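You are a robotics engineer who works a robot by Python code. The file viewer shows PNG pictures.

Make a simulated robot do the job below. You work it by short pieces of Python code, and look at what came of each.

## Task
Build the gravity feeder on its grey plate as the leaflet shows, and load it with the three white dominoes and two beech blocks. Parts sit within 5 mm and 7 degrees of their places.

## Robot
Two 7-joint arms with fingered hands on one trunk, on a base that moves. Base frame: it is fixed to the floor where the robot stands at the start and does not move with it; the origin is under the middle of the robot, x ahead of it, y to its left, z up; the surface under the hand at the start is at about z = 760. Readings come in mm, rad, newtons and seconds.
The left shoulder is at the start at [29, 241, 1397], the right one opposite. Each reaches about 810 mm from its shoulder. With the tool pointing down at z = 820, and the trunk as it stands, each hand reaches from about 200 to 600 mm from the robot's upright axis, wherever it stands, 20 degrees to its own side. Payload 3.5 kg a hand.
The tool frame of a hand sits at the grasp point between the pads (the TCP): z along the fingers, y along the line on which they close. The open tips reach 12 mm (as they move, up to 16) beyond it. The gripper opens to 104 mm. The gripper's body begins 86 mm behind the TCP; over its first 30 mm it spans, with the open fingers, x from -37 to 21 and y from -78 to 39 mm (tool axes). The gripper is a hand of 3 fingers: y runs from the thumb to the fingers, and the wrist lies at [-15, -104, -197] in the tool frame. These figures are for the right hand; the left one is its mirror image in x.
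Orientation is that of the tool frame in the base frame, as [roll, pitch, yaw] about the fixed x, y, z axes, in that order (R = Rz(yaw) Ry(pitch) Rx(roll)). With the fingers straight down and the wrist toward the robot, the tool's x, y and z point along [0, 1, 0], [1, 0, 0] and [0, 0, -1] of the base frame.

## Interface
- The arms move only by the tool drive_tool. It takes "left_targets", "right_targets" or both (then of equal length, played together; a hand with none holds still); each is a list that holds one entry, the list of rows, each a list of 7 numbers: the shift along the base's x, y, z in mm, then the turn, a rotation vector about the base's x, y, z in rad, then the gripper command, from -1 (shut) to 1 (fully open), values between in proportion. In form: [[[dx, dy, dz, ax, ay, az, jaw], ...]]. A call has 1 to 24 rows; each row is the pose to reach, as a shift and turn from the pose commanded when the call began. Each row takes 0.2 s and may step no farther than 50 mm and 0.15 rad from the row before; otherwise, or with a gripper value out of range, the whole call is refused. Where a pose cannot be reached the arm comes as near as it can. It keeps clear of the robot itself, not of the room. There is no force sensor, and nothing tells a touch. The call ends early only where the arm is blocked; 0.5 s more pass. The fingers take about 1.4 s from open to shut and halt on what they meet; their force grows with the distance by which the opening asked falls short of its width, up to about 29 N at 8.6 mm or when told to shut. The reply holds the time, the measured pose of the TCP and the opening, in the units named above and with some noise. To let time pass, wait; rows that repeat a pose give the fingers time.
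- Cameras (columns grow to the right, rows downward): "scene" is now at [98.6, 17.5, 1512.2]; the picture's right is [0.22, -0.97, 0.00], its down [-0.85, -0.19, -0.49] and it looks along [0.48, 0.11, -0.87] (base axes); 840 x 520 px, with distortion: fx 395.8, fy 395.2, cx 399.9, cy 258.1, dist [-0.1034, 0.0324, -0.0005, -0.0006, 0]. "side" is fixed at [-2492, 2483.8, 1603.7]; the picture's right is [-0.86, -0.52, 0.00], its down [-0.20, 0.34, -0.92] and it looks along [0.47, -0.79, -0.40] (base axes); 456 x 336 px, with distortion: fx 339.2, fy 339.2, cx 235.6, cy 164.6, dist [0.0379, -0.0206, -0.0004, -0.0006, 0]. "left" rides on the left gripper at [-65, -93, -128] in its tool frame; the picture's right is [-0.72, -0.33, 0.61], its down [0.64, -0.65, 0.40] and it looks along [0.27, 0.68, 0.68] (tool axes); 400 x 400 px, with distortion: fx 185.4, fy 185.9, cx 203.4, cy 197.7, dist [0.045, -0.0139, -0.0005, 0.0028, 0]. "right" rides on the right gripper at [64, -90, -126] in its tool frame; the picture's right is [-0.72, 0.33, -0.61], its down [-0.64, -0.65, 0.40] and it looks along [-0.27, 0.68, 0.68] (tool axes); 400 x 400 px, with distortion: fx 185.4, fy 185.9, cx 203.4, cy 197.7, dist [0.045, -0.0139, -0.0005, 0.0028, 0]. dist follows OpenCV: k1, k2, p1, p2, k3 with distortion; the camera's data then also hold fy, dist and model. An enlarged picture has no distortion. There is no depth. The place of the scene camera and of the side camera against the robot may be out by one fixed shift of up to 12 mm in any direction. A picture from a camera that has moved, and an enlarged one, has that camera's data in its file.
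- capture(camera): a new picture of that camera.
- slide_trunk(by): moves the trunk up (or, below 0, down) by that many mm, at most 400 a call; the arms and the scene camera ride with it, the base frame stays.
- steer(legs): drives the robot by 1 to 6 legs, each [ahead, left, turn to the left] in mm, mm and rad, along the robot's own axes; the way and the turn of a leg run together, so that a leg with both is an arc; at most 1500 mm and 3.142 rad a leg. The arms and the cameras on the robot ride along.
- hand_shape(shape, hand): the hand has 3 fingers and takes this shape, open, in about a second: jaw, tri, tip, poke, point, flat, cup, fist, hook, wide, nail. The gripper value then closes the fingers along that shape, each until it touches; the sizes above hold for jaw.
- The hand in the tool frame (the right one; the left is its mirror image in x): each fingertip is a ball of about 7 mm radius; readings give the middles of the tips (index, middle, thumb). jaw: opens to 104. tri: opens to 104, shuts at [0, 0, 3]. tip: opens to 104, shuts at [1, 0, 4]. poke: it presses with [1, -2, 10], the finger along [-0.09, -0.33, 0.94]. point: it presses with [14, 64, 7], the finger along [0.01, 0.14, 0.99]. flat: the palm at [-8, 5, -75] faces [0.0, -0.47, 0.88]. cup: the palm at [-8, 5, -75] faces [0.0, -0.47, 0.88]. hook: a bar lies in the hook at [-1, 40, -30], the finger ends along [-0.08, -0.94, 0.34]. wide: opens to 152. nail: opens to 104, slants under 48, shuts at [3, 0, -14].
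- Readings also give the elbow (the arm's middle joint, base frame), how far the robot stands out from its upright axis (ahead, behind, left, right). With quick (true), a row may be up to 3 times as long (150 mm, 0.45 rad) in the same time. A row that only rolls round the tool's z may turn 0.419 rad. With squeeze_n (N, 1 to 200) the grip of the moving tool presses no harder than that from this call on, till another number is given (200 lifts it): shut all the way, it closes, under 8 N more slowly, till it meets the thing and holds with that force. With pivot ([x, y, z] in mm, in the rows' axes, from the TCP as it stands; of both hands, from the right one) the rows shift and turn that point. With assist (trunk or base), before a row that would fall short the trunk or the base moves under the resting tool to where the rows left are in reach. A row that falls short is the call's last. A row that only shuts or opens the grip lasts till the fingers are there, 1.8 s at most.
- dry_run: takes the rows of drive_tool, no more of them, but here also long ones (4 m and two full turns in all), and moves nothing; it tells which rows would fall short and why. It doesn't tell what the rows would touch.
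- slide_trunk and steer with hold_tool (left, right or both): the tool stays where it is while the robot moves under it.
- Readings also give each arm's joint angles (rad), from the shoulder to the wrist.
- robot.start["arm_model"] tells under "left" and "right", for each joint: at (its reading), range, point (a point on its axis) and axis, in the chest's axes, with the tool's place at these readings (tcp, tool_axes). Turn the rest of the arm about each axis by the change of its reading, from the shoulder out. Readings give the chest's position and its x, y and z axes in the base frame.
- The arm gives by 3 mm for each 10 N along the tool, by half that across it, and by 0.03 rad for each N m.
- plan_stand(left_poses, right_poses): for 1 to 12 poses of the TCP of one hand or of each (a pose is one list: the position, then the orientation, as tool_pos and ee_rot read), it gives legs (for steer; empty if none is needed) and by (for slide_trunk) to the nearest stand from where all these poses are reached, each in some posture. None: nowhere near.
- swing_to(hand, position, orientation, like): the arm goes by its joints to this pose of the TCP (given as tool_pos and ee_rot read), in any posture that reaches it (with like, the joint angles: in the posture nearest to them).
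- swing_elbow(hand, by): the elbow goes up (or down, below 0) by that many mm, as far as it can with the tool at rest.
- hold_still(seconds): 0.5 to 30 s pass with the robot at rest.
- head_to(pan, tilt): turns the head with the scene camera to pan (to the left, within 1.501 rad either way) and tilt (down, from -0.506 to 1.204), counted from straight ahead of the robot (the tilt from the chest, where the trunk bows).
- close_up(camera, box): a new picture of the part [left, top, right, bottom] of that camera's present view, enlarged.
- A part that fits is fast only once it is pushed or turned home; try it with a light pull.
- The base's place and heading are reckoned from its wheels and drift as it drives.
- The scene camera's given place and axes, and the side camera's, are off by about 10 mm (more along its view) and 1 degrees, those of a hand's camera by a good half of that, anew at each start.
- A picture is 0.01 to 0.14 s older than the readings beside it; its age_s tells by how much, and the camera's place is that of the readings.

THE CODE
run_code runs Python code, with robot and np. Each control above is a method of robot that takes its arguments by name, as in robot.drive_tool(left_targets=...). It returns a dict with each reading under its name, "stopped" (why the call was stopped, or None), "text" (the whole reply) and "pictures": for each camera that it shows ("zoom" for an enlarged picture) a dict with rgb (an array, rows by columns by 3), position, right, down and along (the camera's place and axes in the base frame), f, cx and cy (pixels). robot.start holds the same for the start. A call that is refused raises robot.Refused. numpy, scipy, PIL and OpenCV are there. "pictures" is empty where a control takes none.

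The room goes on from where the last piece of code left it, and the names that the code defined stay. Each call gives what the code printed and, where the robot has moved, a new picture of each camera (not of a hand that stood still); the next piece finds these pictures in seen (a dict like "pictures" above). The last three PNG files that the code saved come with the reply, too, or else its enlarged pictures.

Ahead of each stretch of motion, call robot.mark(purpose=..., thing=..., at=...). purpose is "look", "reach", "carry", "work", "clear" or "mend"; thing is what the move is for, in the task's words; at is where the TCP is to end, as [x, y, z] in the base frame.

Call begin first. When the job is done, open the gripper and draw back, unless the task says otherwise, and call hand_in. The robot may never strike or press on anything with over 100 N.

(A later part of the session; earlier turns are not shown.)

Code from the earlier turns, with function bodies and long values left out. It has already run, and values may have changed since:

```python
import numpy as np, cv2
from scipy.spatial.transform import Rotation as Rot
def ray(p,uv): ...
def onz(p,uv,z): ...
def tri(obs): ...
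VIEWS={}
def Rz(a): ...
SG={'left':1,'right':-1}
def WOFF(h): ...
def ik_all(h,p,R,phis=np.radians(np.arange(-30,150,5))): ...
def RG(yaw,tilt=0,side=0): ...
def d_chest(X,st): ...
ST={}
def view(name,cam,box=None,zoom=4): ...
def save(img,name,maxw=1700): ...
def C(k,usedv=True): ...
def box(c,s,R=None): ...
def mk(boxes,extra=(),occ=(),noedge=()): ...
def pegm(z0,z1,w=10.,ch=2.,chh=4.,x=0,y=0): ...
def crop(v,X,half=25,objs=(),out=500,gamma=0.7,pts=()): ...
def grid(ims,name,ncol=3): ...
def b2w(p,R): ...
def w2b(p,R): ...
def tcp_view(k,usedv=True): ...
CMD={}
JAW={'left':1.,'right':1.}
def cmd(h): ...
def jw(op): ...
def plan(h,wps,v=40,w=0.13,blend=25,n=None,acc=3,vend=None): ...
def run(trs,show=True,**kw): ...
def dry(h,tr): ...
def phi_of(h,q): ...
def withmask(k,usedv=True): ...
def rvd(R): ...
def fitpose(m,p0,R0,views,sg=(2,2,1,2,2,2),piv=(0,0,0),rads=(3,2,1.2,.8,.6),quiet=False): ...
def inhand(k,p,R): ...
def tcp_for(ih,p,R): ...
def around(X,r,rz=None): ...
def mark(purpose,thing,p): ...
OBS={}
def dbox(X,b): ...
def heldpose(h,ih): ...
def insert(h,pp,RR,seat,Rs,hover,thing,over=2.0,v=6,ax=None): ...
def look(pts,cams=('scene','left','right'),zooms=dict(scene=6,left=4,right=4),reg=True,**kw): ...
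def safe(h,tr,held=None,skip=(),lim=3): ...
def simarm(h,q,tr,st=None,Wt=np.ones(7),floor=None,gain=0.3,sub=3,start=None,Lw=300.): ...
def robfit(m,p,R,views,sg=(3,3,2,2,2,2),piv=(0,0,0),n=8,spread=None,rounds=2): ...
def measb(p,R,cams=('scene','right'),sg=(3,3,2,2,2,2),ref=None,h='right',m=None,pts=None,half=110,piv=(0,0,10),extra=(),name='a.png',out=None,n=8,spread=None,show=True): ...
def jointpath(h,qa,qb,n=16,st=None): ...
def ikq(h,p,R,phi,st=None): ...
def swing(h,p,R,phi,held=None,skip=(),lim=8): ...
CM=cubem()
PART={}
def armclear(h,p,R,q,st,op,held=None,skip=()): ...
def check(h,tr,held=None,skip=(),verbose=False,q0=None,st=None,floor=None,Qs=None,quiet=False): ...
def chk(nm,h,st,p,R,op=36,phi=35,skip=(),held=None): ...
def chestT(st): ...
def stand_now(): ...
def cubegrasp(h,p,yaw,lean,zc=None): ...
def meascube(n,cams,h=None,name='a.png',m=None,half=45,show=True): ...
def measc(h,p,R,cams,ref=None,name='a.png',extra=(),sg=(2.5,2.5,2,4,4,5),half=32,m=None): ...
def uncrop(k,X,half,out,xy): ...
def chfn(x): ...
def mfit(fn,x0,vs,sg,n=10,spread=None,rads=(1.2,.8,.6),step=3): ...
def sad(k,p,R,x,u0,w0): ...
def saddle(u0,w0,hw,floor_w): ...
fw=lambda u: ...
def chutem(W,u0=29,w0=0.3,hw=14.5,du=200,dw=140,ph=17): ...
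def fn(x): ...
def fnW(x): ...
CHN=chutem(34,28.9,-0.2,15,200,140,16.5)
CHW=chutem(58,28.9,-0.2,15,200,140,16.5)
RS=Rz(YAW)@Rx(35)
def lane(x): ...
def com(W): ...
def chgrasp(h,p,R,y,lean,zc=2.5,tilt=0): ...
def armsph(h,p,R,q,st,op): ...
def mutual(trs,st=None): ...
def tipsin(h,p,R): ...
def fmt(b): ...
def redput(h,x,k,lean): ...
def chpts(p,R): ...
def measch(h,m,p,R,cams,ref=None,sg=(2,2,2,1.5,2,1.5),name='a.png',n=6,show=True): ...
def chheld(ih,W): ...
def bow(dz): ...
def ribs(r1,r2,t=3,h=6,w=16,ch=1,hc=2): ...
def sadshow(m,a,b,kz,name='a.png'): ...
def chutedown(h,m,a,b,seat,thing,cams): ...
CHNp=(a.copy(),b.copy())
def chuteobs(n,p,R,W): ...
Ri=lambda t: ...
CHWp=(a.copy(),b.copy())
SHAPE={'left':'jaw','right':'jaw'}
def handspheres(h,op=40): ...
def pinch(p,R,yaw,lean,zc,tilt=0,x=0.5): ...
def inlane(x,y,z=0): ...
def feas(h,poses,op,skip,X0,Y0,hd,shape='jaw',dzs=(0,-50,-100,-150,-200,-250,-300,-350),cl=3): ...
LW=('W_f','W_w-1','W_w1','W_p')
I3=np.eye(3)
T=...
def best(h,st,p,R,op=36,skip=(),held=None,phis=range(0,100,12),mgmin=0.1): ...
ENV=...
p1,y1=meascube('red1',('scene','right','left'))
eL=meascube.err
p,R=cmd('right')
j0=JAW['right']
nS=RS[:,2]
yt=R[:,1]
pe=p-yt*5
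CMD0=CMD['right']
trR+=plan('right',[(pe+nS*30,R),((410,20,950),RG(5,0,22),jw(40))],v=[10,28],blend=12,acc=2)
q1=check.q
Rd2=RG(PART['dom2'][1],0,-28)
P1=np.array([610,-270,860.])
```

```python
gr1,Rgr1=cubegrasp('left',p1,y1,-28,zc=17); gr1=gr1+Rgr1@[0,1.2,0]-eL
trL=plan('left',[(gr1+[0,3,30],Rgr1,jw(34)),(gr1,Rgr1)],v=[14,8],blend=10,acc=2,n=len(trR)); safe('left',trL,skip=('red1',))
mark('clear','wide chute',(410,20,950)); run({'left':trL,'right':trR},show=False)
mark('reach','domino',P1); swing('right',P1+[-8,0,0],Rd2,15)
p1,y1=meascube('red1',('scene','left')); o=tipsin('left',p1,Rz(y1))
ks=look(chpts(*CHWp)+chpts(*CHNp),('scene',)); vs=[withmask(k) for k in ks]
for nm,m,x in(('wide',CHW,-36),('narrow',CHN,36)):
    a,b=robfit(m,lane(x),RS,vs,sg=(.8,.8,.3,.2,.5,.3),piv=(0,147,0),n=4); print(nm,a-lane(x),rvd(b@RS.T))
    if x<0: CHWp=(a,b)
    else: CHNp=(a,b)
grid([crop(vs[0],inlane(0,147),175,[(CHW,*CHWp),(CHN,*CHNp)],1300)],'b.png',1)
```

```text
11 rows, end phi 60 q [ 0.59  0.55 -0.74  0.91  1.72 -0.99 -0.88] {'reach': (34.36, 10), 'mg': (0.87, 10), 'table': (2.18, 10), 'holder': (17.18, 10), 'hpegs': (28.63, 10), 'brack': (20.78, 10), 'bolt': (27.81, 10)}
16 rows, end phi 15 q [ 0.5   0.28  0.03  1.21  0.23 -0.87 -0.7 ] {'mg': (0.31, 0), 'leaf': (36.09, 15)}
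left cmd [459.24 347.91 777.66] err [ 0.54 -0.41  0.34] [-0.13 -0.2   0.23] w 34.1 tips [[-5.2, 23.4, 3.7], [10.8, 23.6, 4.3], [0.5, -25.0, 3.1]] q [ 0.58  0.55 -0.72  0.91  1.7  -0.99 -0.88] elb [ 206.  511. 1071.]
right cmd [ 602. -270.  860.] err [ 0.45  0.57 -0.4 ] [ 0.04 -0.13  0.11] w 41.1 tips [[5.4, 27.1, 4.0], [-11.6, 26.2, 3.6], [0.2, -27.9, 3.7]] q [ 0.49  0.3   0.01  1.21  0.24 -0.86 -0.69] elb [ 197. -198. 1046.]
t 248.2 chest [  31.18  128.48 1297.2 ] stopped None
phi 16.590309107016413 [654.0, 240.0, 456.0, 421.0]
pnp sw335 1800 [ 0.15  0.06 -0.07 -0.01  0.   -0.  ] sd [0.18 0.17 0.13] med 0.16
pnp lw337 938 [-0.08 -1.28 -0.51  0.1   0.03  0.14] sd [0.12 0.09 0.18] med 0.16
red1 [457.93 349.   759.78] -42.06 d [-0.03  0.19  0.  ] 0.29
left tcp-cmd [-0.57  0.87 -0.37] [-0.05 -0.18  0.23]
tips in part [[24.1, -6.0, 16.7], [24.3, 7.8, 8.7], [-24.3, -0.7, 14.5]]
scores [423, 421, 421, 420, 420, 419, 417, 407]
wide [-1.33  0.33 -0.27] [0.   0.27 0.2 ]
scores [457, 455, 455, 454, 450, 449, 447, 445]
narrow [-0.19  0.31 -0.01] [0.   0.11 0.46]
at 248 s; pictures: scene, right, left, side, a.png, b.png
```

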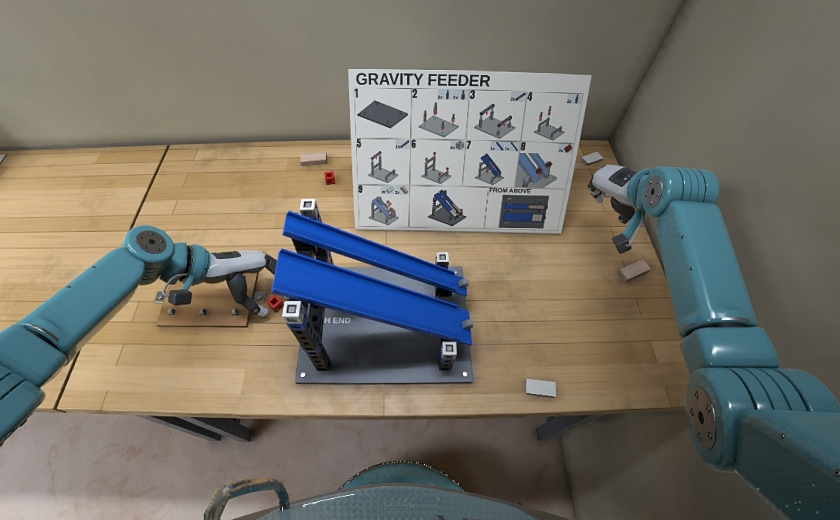

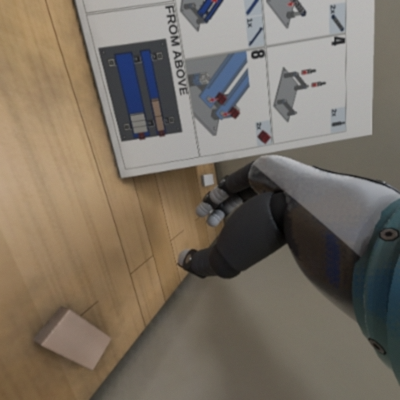

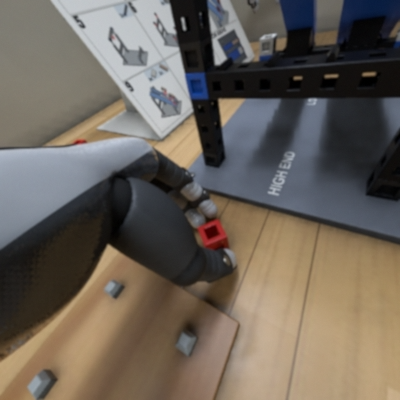

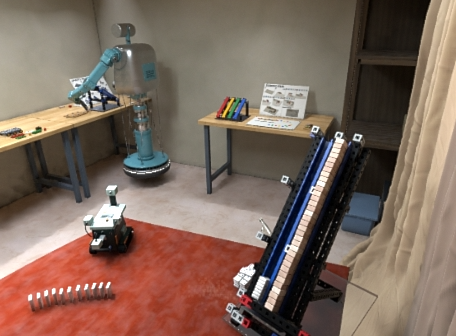

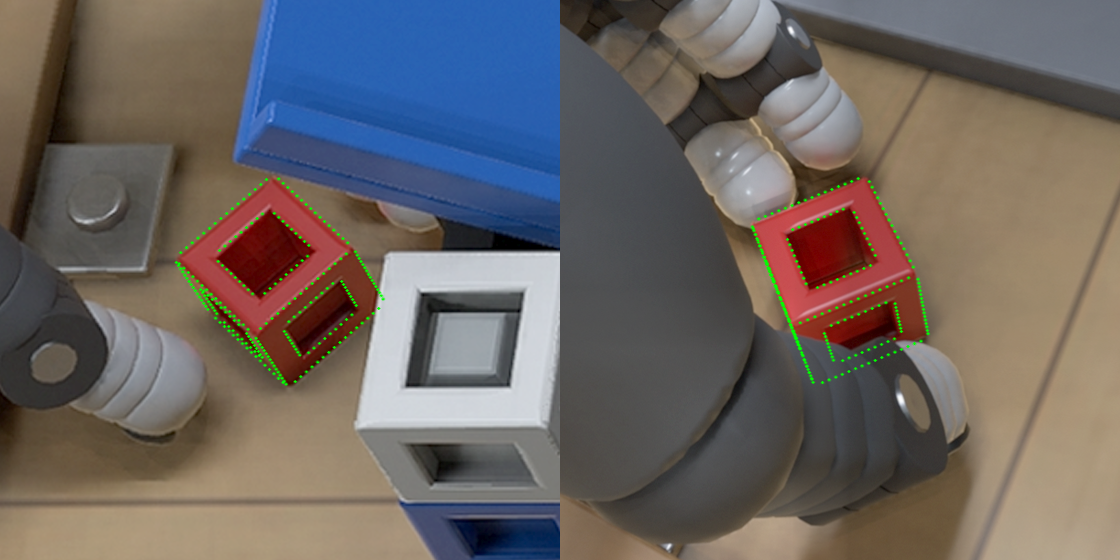

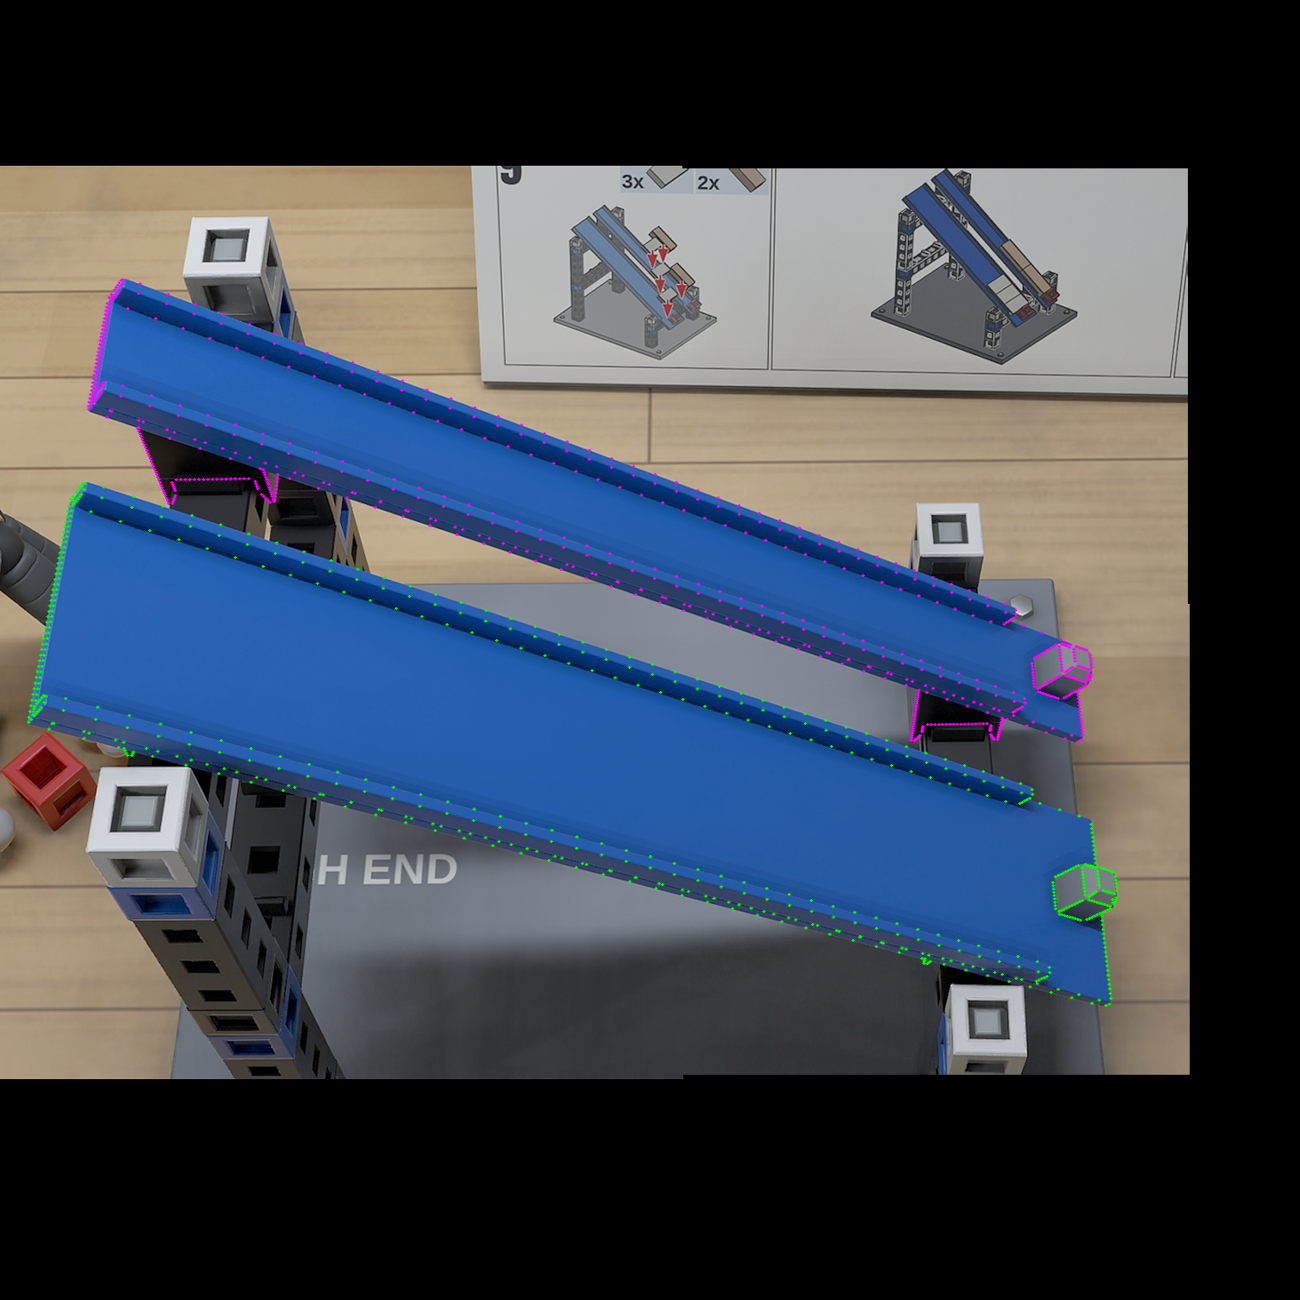

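```python
p,R=cmd('left'); run({'left':[(p-Rz(y1)@[0,0.7,0],R,-1)]*7},squeeze_n=5)
pL,RL=measc('left',p1,Rz(y1),('scene','left'),sg=(2,2,.5,1.5,1.5,5)); ihL=measb.ih
heldL=([ihL[0]+ihL[1]@[0,0,10]],13); OBS.pop('red1'); p,R=cmd('left')
def redR(ih,Rch,Rt): return min([Rch@Rz(90*i) for i in range(4)],key=lambda Rc:Rot.from_matrix(Rc@ih[1].T@Rt.T).magnitude())
RcL=redR(ihL,CHWp[1],RG(0)); pcL,RtL=tcp_for(ihL,CHWp[0],RcL); print(pcL,rvd(RtL@RG(0).T)); nS=CHWp[1][:,2]
for hi in((420,270,1070),):
  trL=plan('left',[(p+[0,8,40],R),((435,375,985),RG(-38,0,-24)),(hi,RG(-27,0,-16)),((400,110,985),RG(-12,0,-6)),(pcL+nS*42+[0,8,8],RtL),(pcL+nS*24,RtL)],v=[12,34,34,34,30,10],blend=[20,60,60,60,16]); check('left',trL,heldL); mutual({'left':trL})
dry('left',trL)
```

```text
left cmd [458.77 347.39 777.66] err [ 0.93 -0.49  0.44] [-0.09 -0.16  0.2 ] w 13.5 tips [[-6.1, 11.9, 4.4], [11.0, 13.5, 4.4], [-0.6, -18.2, 2.9]] q [ 0.58  0.55 -0.72  0.91  1.7  -0.99 -0.87] elb [ 206.  511. 1071.]
right cmd [ 602. -270.  860.] err [ 0.41  0.27 -0.3 ] [ 0.09 -0.1   0.05] w 41.1 tips [[5.4, 27.1, 4.0], [-11.6, 26.2, 3.6], [0.2, -27.9, 3.7]] q [ 0.49  0.3   0.    1.21  0.24 -0.86 -0.68] elb [ 197. -198. 1046.]
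t 250.4 chest [  31.25  128.27 1297.2 ] stopped None
pnp sw340 1800 [ 0.08  0.11 -0.16 -0.   -0.    0.  ] sd [0.18 0.17 0.13] med 0.15
pnp lw342 915 [ 0.7   0.39 -1.    0.01 -0.09 -0.04] sd [0.15 0.13 0.2 ] med 0.17
scores [202, 201, 201, 200, 200, 199, 199, 199, 199, 198]
part-ref [-1.39  0.19 -0.45] [-0.14  0.14  2.25]
tcp-cmd [-0.13  0.74 -0.33] inhand [ 7.86 -2.32 16.2 ] [27.67 -0.42  2.27]
[388.55  12.54 844.21] [ 7.33  1.33 -2.17]
28 rows, end phi 47 q [ 0.75 -0.25 -1.44  1.27  0.02 -1.6   1.34] {'reach': (35.53, 0), 'mg': (0.15, 25), 'chest': (20.93, 27), 'table': (0.67, 0), 'NR': (38.24, 27), 'lobeam': (31.63, 27), 'capNR': (37.9, 27), 'N_f': (33.39, 11), 'N_w-1': (30.3, 13), 'N_w1': (41.4, 12), 'N_p': (36.61, 27), 'holder': (22.84, 0), 'hpegs': (32.72, 0), 'brack': (13.85, 0), 'bolt': (20.3, 0), 'W_f': (20.59, 27), 'W_w-1': (27.13, 27), 'W_w1': (21.48, 27), 'W_p': (4.14, 27)}
mutual 53 24
every row is in reach
left fingertips at the last pose, as now bent (base frame): [[399.0, 44.0, 858.0], [397.0, 60.0, 860.0], [368.0, 46.0, 861.0]]
at 250 s; pictures: scene, left, side, a.png
```

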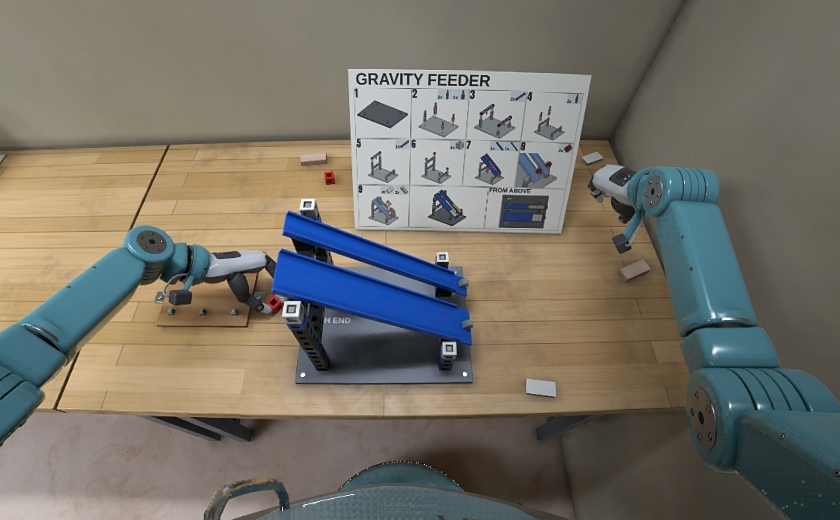

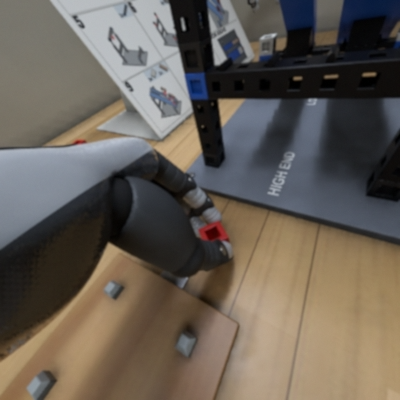

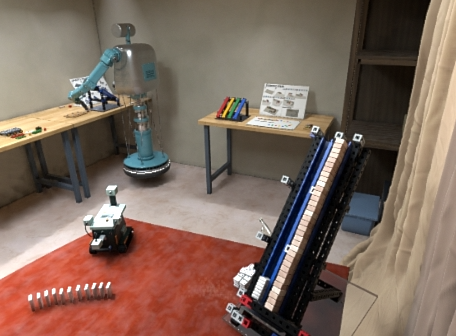

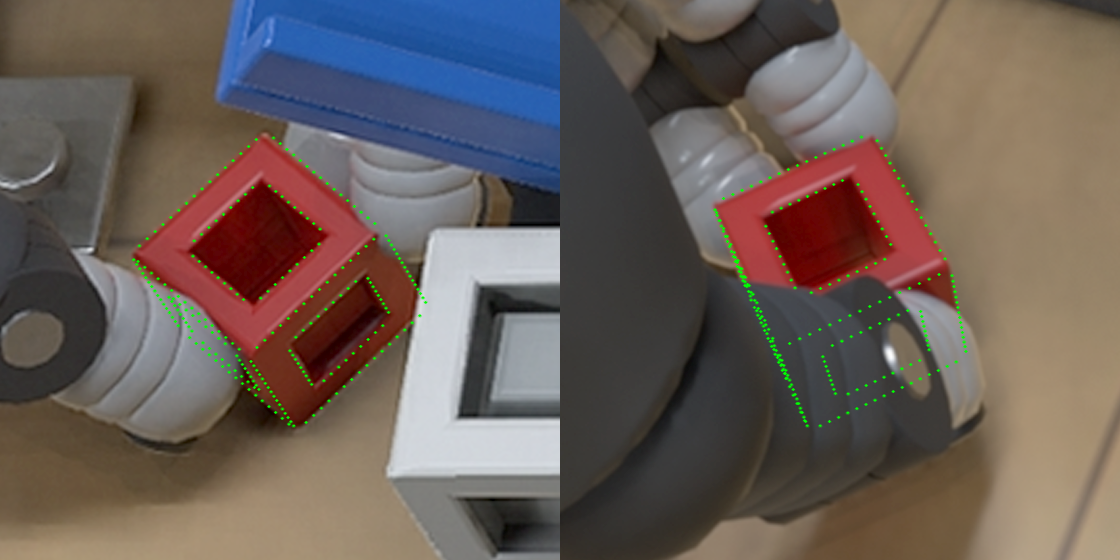

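```python
mark('carry','red cube',pcL+nS*24); run({'left':trL})
def chpeg(ch):
    b_,e,o=pegm(0,16.5,10.9,2,4); return (mk([b_],e,[o]),ch[0],ch[1])
pL,RL=measc('left',*heldpose('left',ihL),('scene','left'),ref=(CHWp[0],RcL),extra=[chpeg(CHWp)],sg=(2,2,2,2,2,4)); ihL=measb.ih
print('in chute',CHWp[1].T@(pL-CHWp[0]),rvd(CHWp[1].T@RL@RcL.T@CHWp[1]))
```

```text
left cmd [388.61  -1.23 863.87] err [-0.39 -0.51  0.03] [-0.14 -0.17  0.11] w 14.1 tips [[-5.5, 14.0, 3.4], [11.0, 12.7, 4.8], [-0.6, -17.5, 2.9]] q [ 0.83 -0.24 -1.54  1.27  0.13 -1.6   1.43] elb [ 255.  270. 1091.]
right cmd [ 602. -270.  860.] err [ 0.53  0.45 -0.3 ] [ 0.09 -0.1   0.05] w 41.1 tips [[5.4, 27.1, 4.0], [-11.6, 26.2, 3.6], [0.2, -27.9, 3.7]] q [ 0.49  0.3   0.    1.21  0.24 -0.86 -0.68] elb [ 198. -201. 1045.]
t 256.8 chest [  32.68  130.   1297.3 ] stopped None
pnp sw344 1800 [ 0.17  0.21 -0.05 -0.01  0.   -0.01] sd [0.21 0.17 0.17] med 0.15
pnp lw346 1557 [ 0.87  0.46 -0.48 -0.   -0.01  0.1 ] sd [0.07 0.1  0.12] med 0.22
scores [65, 65, 65, 64, 64, 64, 63, 63, 63, 62]
part-ref [ -0.11 -12.35  18.12] [-0.88  1.09  0.34]
tcp-cmd [-0.5   0.36 -0.44] inhand [ 8.81 -2.03 17.41] [26.88  0.81  2.17]
in chute [-0.17  0.28 21.92] [-0.88  1.09 -0.35]
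at 257 s; pictures: scene, left, side, a.png
```

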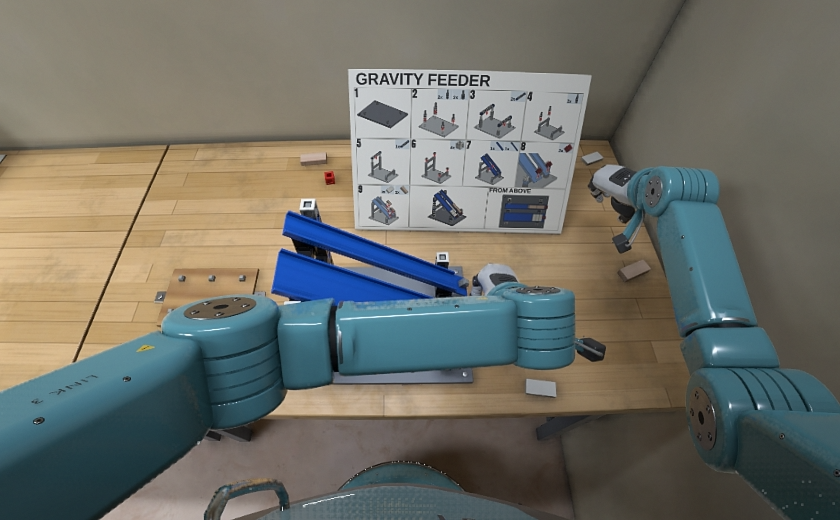

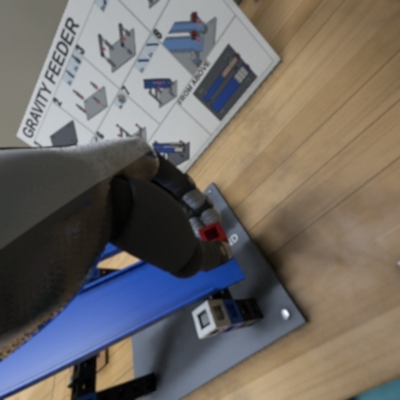

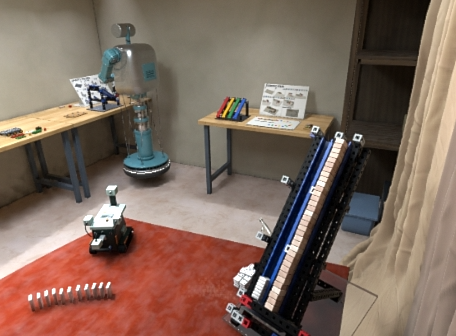

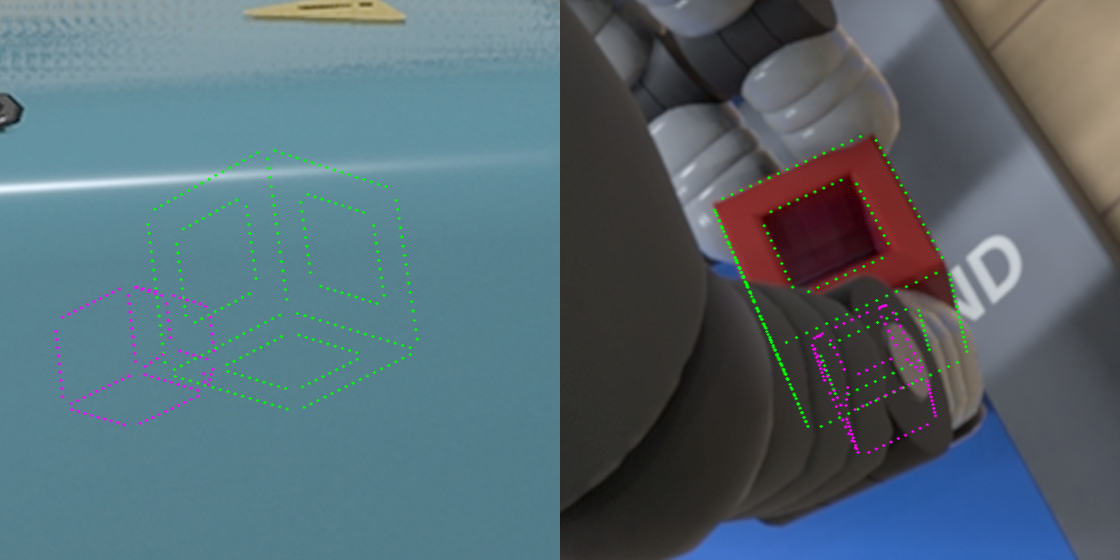

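```python
ih0=inhand('l343' if 'l343' in VIEWS else None,*[None]*2) if False else None
kprev=[k for k in VIEWS if k[0]=='l' and k[1]!='w'][-2]; know=measb.ks[-1]; print(kprev,know)
pp0,RR0=robfit(CM,p1,Rz(y1),[withmask(kprev),withmask('s'+str(int(kprev[1:])-2))],sg=(2,2,.5,1.5,1.5,5),piv=(0,0,10)); ih0=inhand(kprev,pp0,RR0); print(ih0[0])
t=tcp_view(know); pL0,RL0=t[0]+t[1]@ih0[0],t[1]@ih0[1]; print('in chute',CHWp[1].T@(pL0-CHWp[0]),rvd(CHWp[1].T@RL0@RcL.T@CHWp[1]))
kk=look([inlane(-36+x,y) for x in(-35,35) for y in(-20,140)],('left',))[0]; v=withmask(kk)
a,b=fitpose(CHW,*CHWp,[v],sg=(1,1,.3,.05,.3,.2),piv=(0,0,0),rads=(1.5,1,.6)); print(CHWp[1].T@(a-CHWp[0]))
grid([crop(v,inlane(-36,20),70,[(CHW,*CHWp),(CM,pL0,RL0)],850),crop(C(know),pL0+RL0@[0,0,15],22,[(CM,pL0,RL0)],850)],'a.png',2)
```

```text
l343 l347
scores [201, 201, 200, 200, 200, 200, 200, 199, 199, 199]
[ 7.81 -2.27 16.2 ]
in chute [-0.43 -0.03 23.45] [-0.24 -0.16 -0.1 ]
fit [ 0.17  0.34  0.02 -0.   -0.05  0.03] sd [0.26 0.29 0.29 0.05 0.24 0.16] inl 87 / 383
[ 0.17  0.29 -0.18]
at 257 s; pictures: a.png
```

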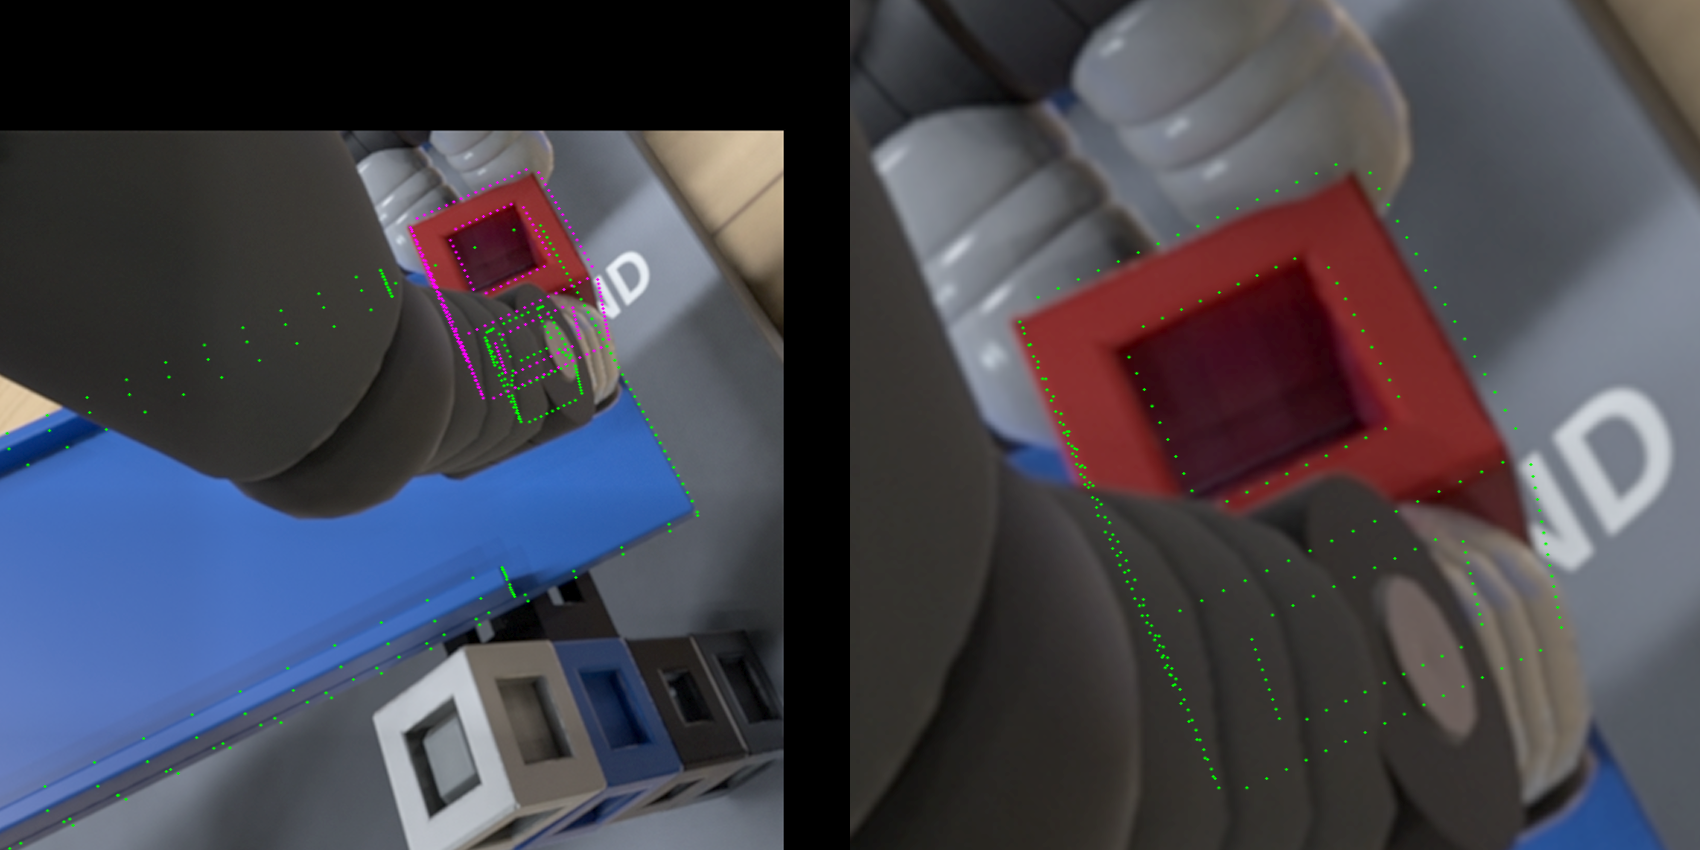

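```python
pm=pL0+CHWp[1]@[0.1,0.5,-0.3]
pcL,RtL=insert('left',pm,RL0,a,RcL,19.5,'red cube',over=0.6,v=4,ax=nS)
kk=look([inlane(-36+x,y) for x in(-35,35) for y in(-20,140)],('left',))[0]; v=withmask(kk); t=tcp_view(kk); pL1,RL1=t[0]+t[1]@ih0[0],t[1]@ih0[1]; print('in chute',CHWp[1].T@(pL1-a))
k2=look(around(a+nS*10,30),('left',))[0]
grid([crop(v,inlane(-36,20),70,[(CHW,*CHWp)],850),crop(C(k2),pL1+RL1@[0,0,15],22,[(CM,pL1,RL1),chpeg((a,CHWp[1]))],850,gamma=0.5)],'a.png',2)
```

```text
left cmd [389.1   12.29 844.12] err [-1.08  0.1   0.28] [ 0.07 -0.32 -0.24] w 14.6 tips [[-5.3, 13.3, 4.0], [11.4, 13.6, 5.1], [-0.6, -17.5, 2.9]] q [ 0.81 -0.2  -1.56  1.27  0.11 -1.56  1.44] elb [ 250.  278. 1081.]
right cmd [ 602. -270.  860.] err [ 0.4   0.17 -0.4 ] [ 0.09 -0.1   0.05] w 41.1 tips [[5.4, 27.1, 4.0], [-11.6, 26.2, 3.6], [0.2, -27.9, 3.7]] q [ 0.49  0.3   0.    1.21  0.24 -0.86 -0.68] elb [ 198. -201. 1045.]
t 258.9 chest [  32.66  129.8  1297.3 ] stopped None
pnp lw349 1587 [ 0.55 -0.25  0.47  0.14  0.01  0.02] sd [0.06 0.1  0.12] med 0.2
in chute [-0.22 -0.24 -0.07]
at 259 s; pictures: scene, left, side, a.png
```

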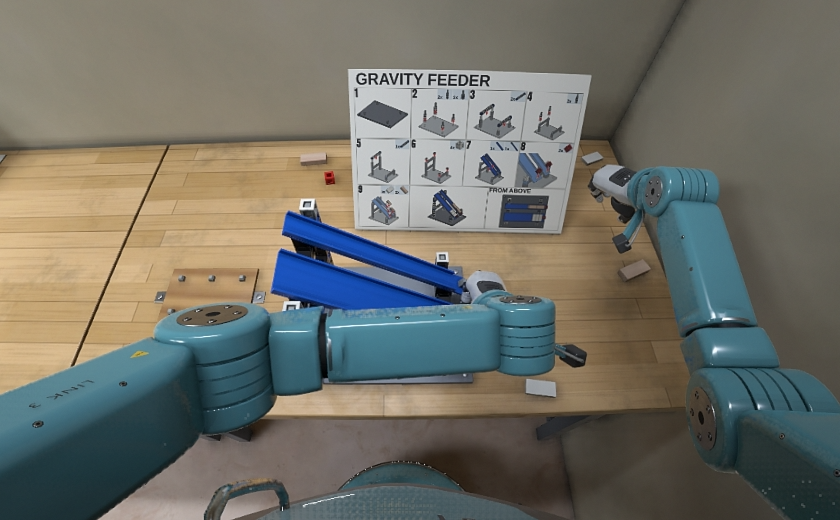

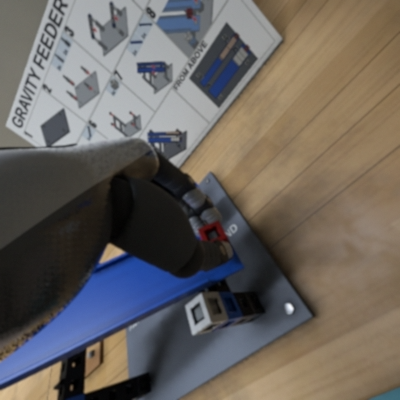

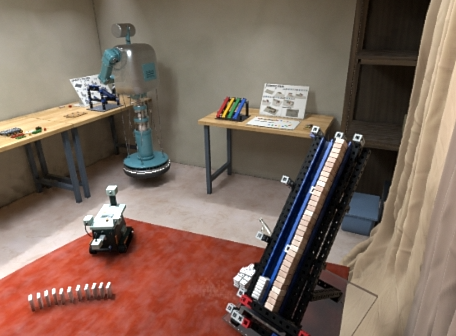

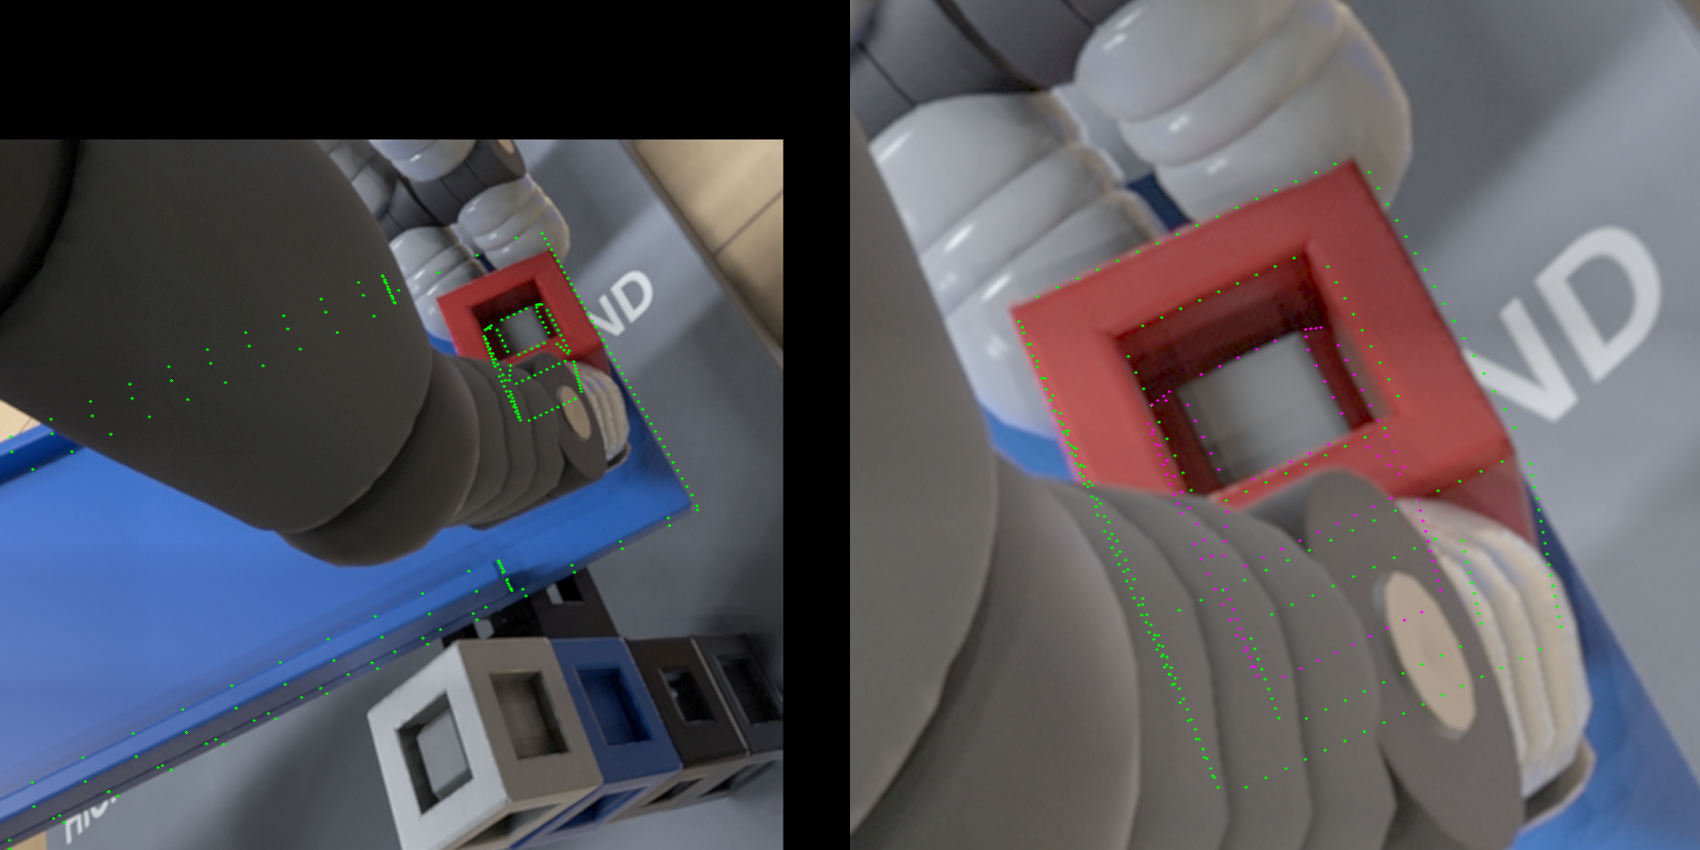

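```python
CHWp=(a,CHWp[1]); OBS['redW']=box(a+nS*10,(20,20,20),RS)
gr2,Rgr2=cubegrasp('left',PART['red2'][0],PART['red2'][1],-28,17); PL1=np.array([610,345,890.])
p,R=cmd('left'); j0=JAW['left']; JAW['left']=jw(33)
trL=plan('left',[(p+nS*30,R),((415,90,980),RG(-5,0,-5)),((480,255,1070),RG(0,0,-18)),((570,345,1005),RG(8,0,-26)),(PL1,Rgr2)],v=[10,32,36,36,30],blend=[12,60,60,50]); check('left',trL); mutual({'left':trL}); qL=check.q; JAW['left']=j0
stA=stand_now(); stB=(90,100,-0.28,stA[3]); stC=(90,100,-0.28,-290); dB=np.r_[np.array(stB[:2])-stA[:2],0]; print(stA,dB)
for h,q,(p_,R_),op in(('left',qL,(PL1,Rgr2),33),('right',np.array(ST['right_joint angles']),cmd('right'),40)):
    p_=p_+dB; print(h,p_)
    for dz in(-101,-150,-200,-250,-290):
        s2=(90,100,-0.28,dz); q=simarm(h,q,[(p_,R_)]*2,s2)[-1]; print('  ',dz,q.round(2),round(phi_of(h,q)),{k:round(float(v),2) for k,v in armclear(h,p_,R_,q,s2,op).items() if v<45})
    if h=='left': qL2=q
    else: qR2=q
CM0=dict(CMD); CMD['left']=w2b(PL1+dB,Rgr2); tr=plan('left',[(gr2+[-6,6,36],Rgr2,jw(33)),(gr2,Rgr2)],v=[24,9],blend=14,acc=2); check('left',tr,q0=qL2,st=stC,skip=('red2',))
SHAPE['right']='tip'; gd2,Rgd2=pinch(PART['dom2'][0],I3,PART['dom2'][1],-28,7.3); CMD['right']=w2b(cmd('right')[0]+dB,Rgd2); tr=plan('right',[(gd2+[-6,0,30],Rgd2,jw(36)),(gd2,Rgd2)],v=[24,9],blend=14,acc=2); check('right',tr,q0=qR2,st=stC,skip=('dom2',)); SHAPE['right']='jaw'; CMD.update(CM0)
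```

```text
24 rows, end phi 62 q [ 0.75  0.63 -0.87  1.28  0.83 -0.66  0.83] {'mg': (0.15, 3), 'chest': (33.89, 0), 'NR': (22.69, 0), 'lobeam': (15.1, 0), 'capNR': (22.17, 0), 'N_f': (19.78, 0), 'N_w-1': (15.7, 0), 'N_w1': (31.68, 15), 'N_p': (22.97, 0), 'W_f': (5.08, 0), 'W_w-1': (13.77, 0), 'W_w1': (3.92, 0), 'W_p': (10.52, 0), 'redW': (4.81, 0)}
mutual 56 3
(10.7, 129.9, -0.28, -99.7) [ 79.3 -29.9   0. ]
left [689.3 315.1 890. ]
   -101 [ 0.75  0.63 -0.87  1.28  0.83 -0.66  0.83] 62 {'mg': 1.03}
   -150 [ 0.79  0.72 -0.83  1.49  0.8  -0.8   0.93] 62 {'mg': 1.03}
   -200 [ 0.85  0.78 -0.79  1.65  0.82 -0.93  0.99] 61 {'mg': 0.86}
   -250 [ 0.94  0.84 -0.74  1.79  0.86 -1.07  1.05] 60 {'mg': 0.72}
   -290 [ 1.02  0.88 -0.69  1.89  0.91 -1.17  1.08] 59 {'mg': 0.63}
right [ 681.3 -299.9  860. ]
   -101 [ 0.5   0.3   0.    1.21  0.24 -0.87 -0.68] 17 {'mg': 0.7, 'leaf': 31.53}
   -150 [ 0.5   0.33  0.02  1.43  0.25 -1.06 -0.65] 17 {'mg': 0.73, 'leaf': 31.53}
   -200 [ 0.53  0.36  0.05  1.6   0.27 -1.23 -0.62] 17 {'mg': 0.76, 'leaf': 31.53}
   -250 [ 0.6   0.4   0.07  1.75  0.3  -1.41 -0.6 ] 16 {'mg': 0.6, 'leaf': 31.53}
   -290 [ 0.68  0.42  0.08  1.85  0.33 -1.54 -0.58] 15 {'mg': 0.46, 'leaf': 31.53, 'table': 42.22}
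10 rows, end phi 55 q [ 1.02  0.57 -0.82  1.38  0.77 -0.9   0.92] {'mg': (0.66, 0), 'table': (1.3, 9), 'be2': (15.14, 9)}
11 rows, end phi 10 q [ 1.14  0.33 -0.05  0.73  0.3  -0.88 -0.82] {'reach': (18.94, 10), 'mg': (0.5, 0), 'leaf': (28.45, 9), 'back': (22.32, 10), 'table': (-0.38, 10), 'dom3': (34.53, 10)}
at 259 s; pictures: none, as the robot has not moved
```

```python
def chestview(k):
    v=dict(C(k)); s=VIEWS[k]['st']; c,Rc=b2w(np.array(s['chest position']),np.array(s['chest axes']).T)
    v['position']=(v['position']-c)@Rc; v['R']=Rc.T@v['R']; v['right'],v['down'],v['along']=v['R'].T; return v
view('schest','scene',[120,400,640,520],2.5)
ims=[cv2.resize(VIEWS[k]['rgb'],(820,820)) for k in('lw217','rw267')]; grid(ims,'a.png',2); print(VIEWS['lw217']['rgb'].shape,VIEWS['rw267']['rgb'].shape,VIEWS['schest']['rgb'].shape)
save(VIEWS['schest']['rgb'],'b.png')
```

```text
(1094, 1094, 3) (1094, 1094, 3) (572, 1425, 3)
at 259 s; pictures: a.png, b.png
```

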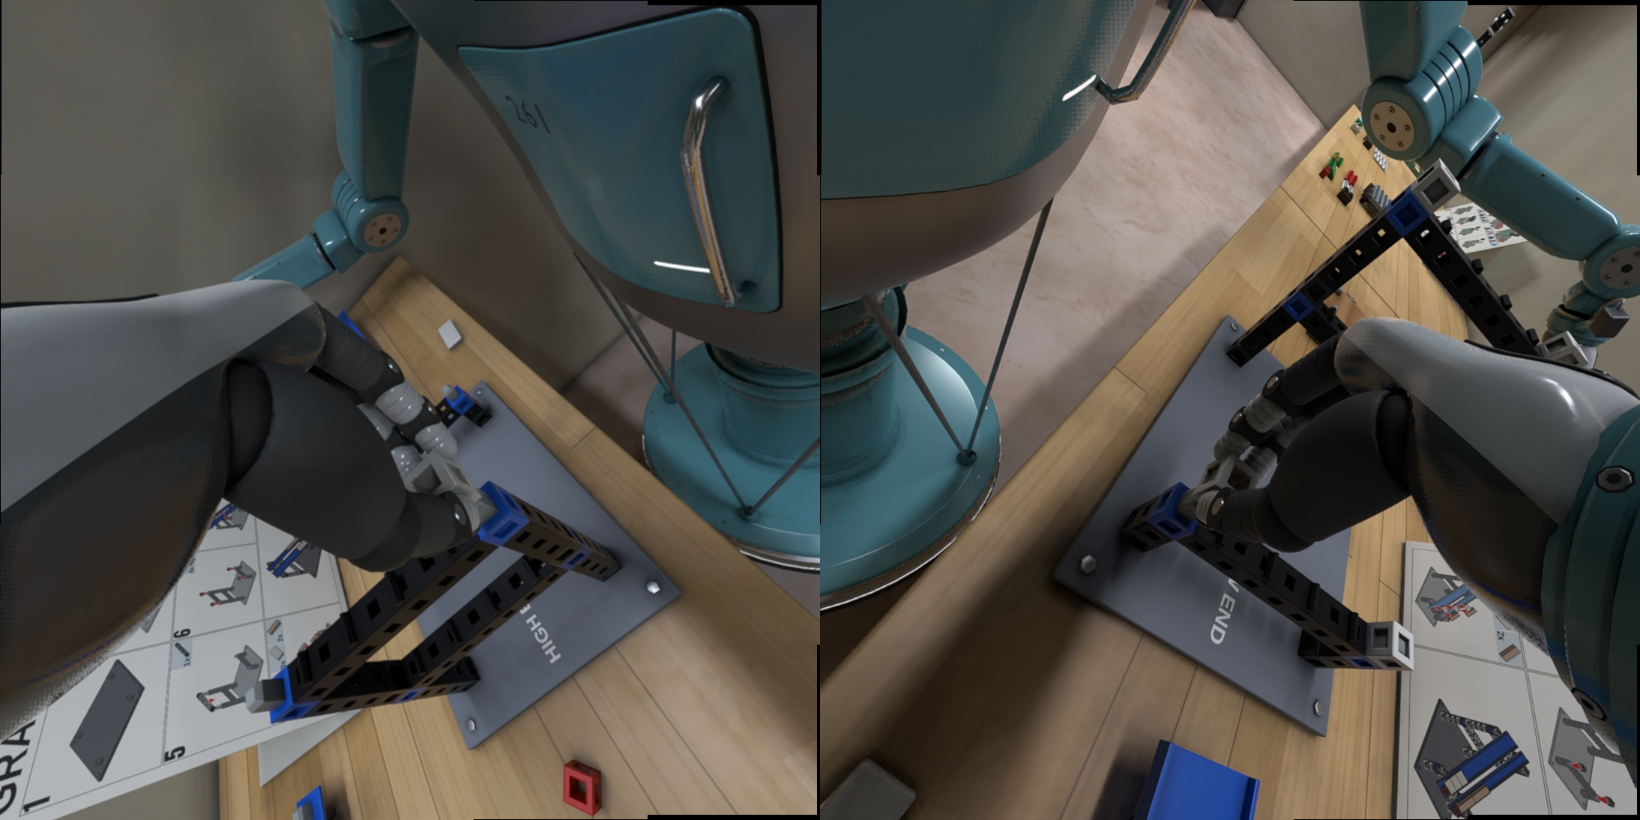

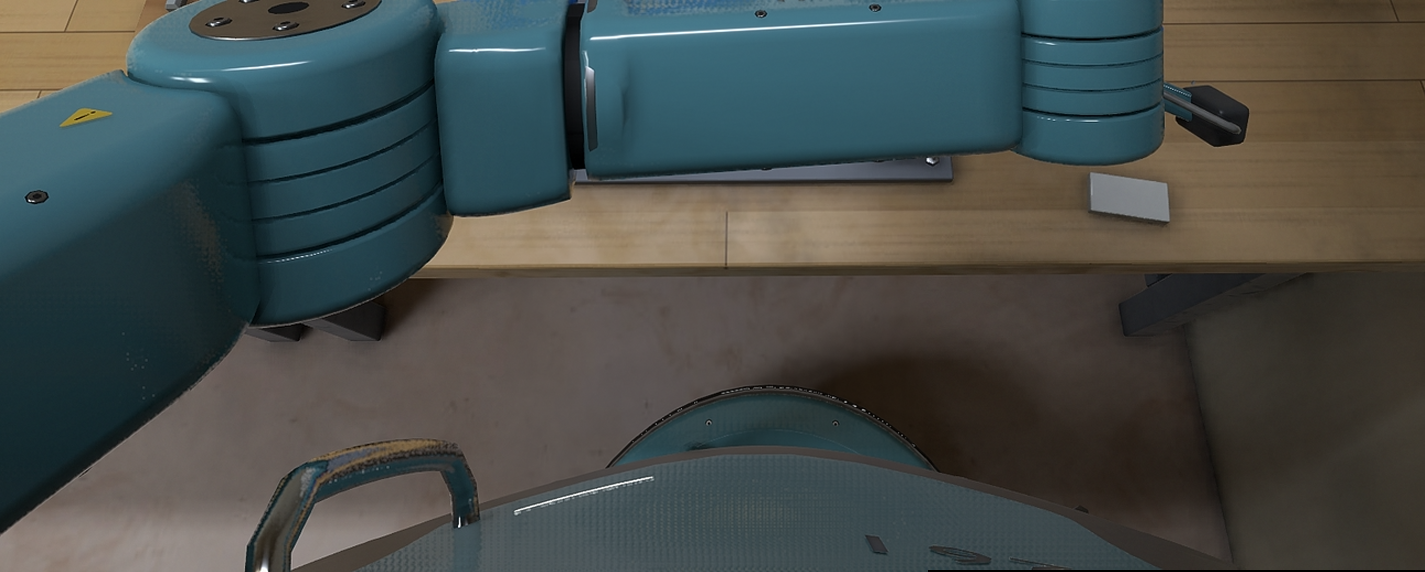

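```python
s=1094/820; A,B,S_=chestview('lw217'),chestview('rw267'),chestview('schest')
Hl=tri([(A,np.array([729,297])*s),(B,np.array([300,97])*s),(S_,(455,450))]); Hu=tri([(A,np.array([691,150])*s),(S_,(312,470))]); Hu2=tri([(A,np.array([700,108])*s),(S_,(262,545))])
print(Hl,Hu,Hu2,S_['position'])
print('root',tri([(A,np.array([749,287])*s),(B,np.array([280,82])*s),(S_,(465,522))]))
# chest silhouette from the scene camera and right camera
for uv in((790,447),(600,462),(1000,490)):
    d=ray(S_,uv)[0]; print(uv,[(S_['position']+d*(z-S_['position'][2])/d[2]).round() for z in(-50,-150,-250)])
for st in((90,100,0,-250),(90,100,0,-300),(100,100,0,-300)):
    c,Rc=chestT(st); P=np.array([c+Rc@(Hl[0]*t+Hu[0]*(1-t)) for t in np.linspace(0,1,8)]+[c+Rc@Hu2[0]]); print(st,P[[0,7,8]].round().tolist(),{n:round(dbox(P,b).min()-7) for n,b in OBS.items() if dbox(P,b).min()<80})
print('legs',onz(C('sw335'),np.array([538,437])*2.4-np.array([90,0]),0) if False else '')
```

```text
(array([ 136.45,   86.42, -220.7 ]), [1.8169406940888801, 2.2654178261052467, 3.3393288107712205]) (array([ 123.54,   85.75, -109.06]), [1.521689717459381, 1.5216897174593573]) (array([112.78,  86.29, -98.19]), [0.5586756834370226, 0.5586756834370141]) [105.42  -6.87 119.42]
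root (array([ 122.4 ,   85.5 , -228.48]), [1.0959869257236348, 0.9343682169071481, 1.2890135532990377])
(790, 447) [array([122.,  -9., -50.]), array([ 132.,  -10., -150.]), array([ 142.,  -12., -250.])]
(600, 462) [array([121.,  19., -50.]), array([ 130.,   34., -150.]), array([ 138.,   49., -250.])]
(1000, 490) [array([117., -39., -50.]), array([ 123.,  -59., -150.]), array([ 130.,  -78., -250.])]
(90, 100, 0, -250) [[256.0, 186.0, 1017.0], [248.0, 186.0, 905.0], [247.0, 186.0, 1030.0]] {}
(90, 100, 0, -300) [[266.0, 186.0, 963.0], [253.0, 186.0, 851.0], [258.0, 186.0, 976.0]] {}
(100, 100, 0, -300) [[276.0, 186.0, 963.0], [263.0, 186.0, 851.0], [268.0, 186.0, 976.0]] {}
legs
at 259 s; pictures: none, as the robot has not moved
```

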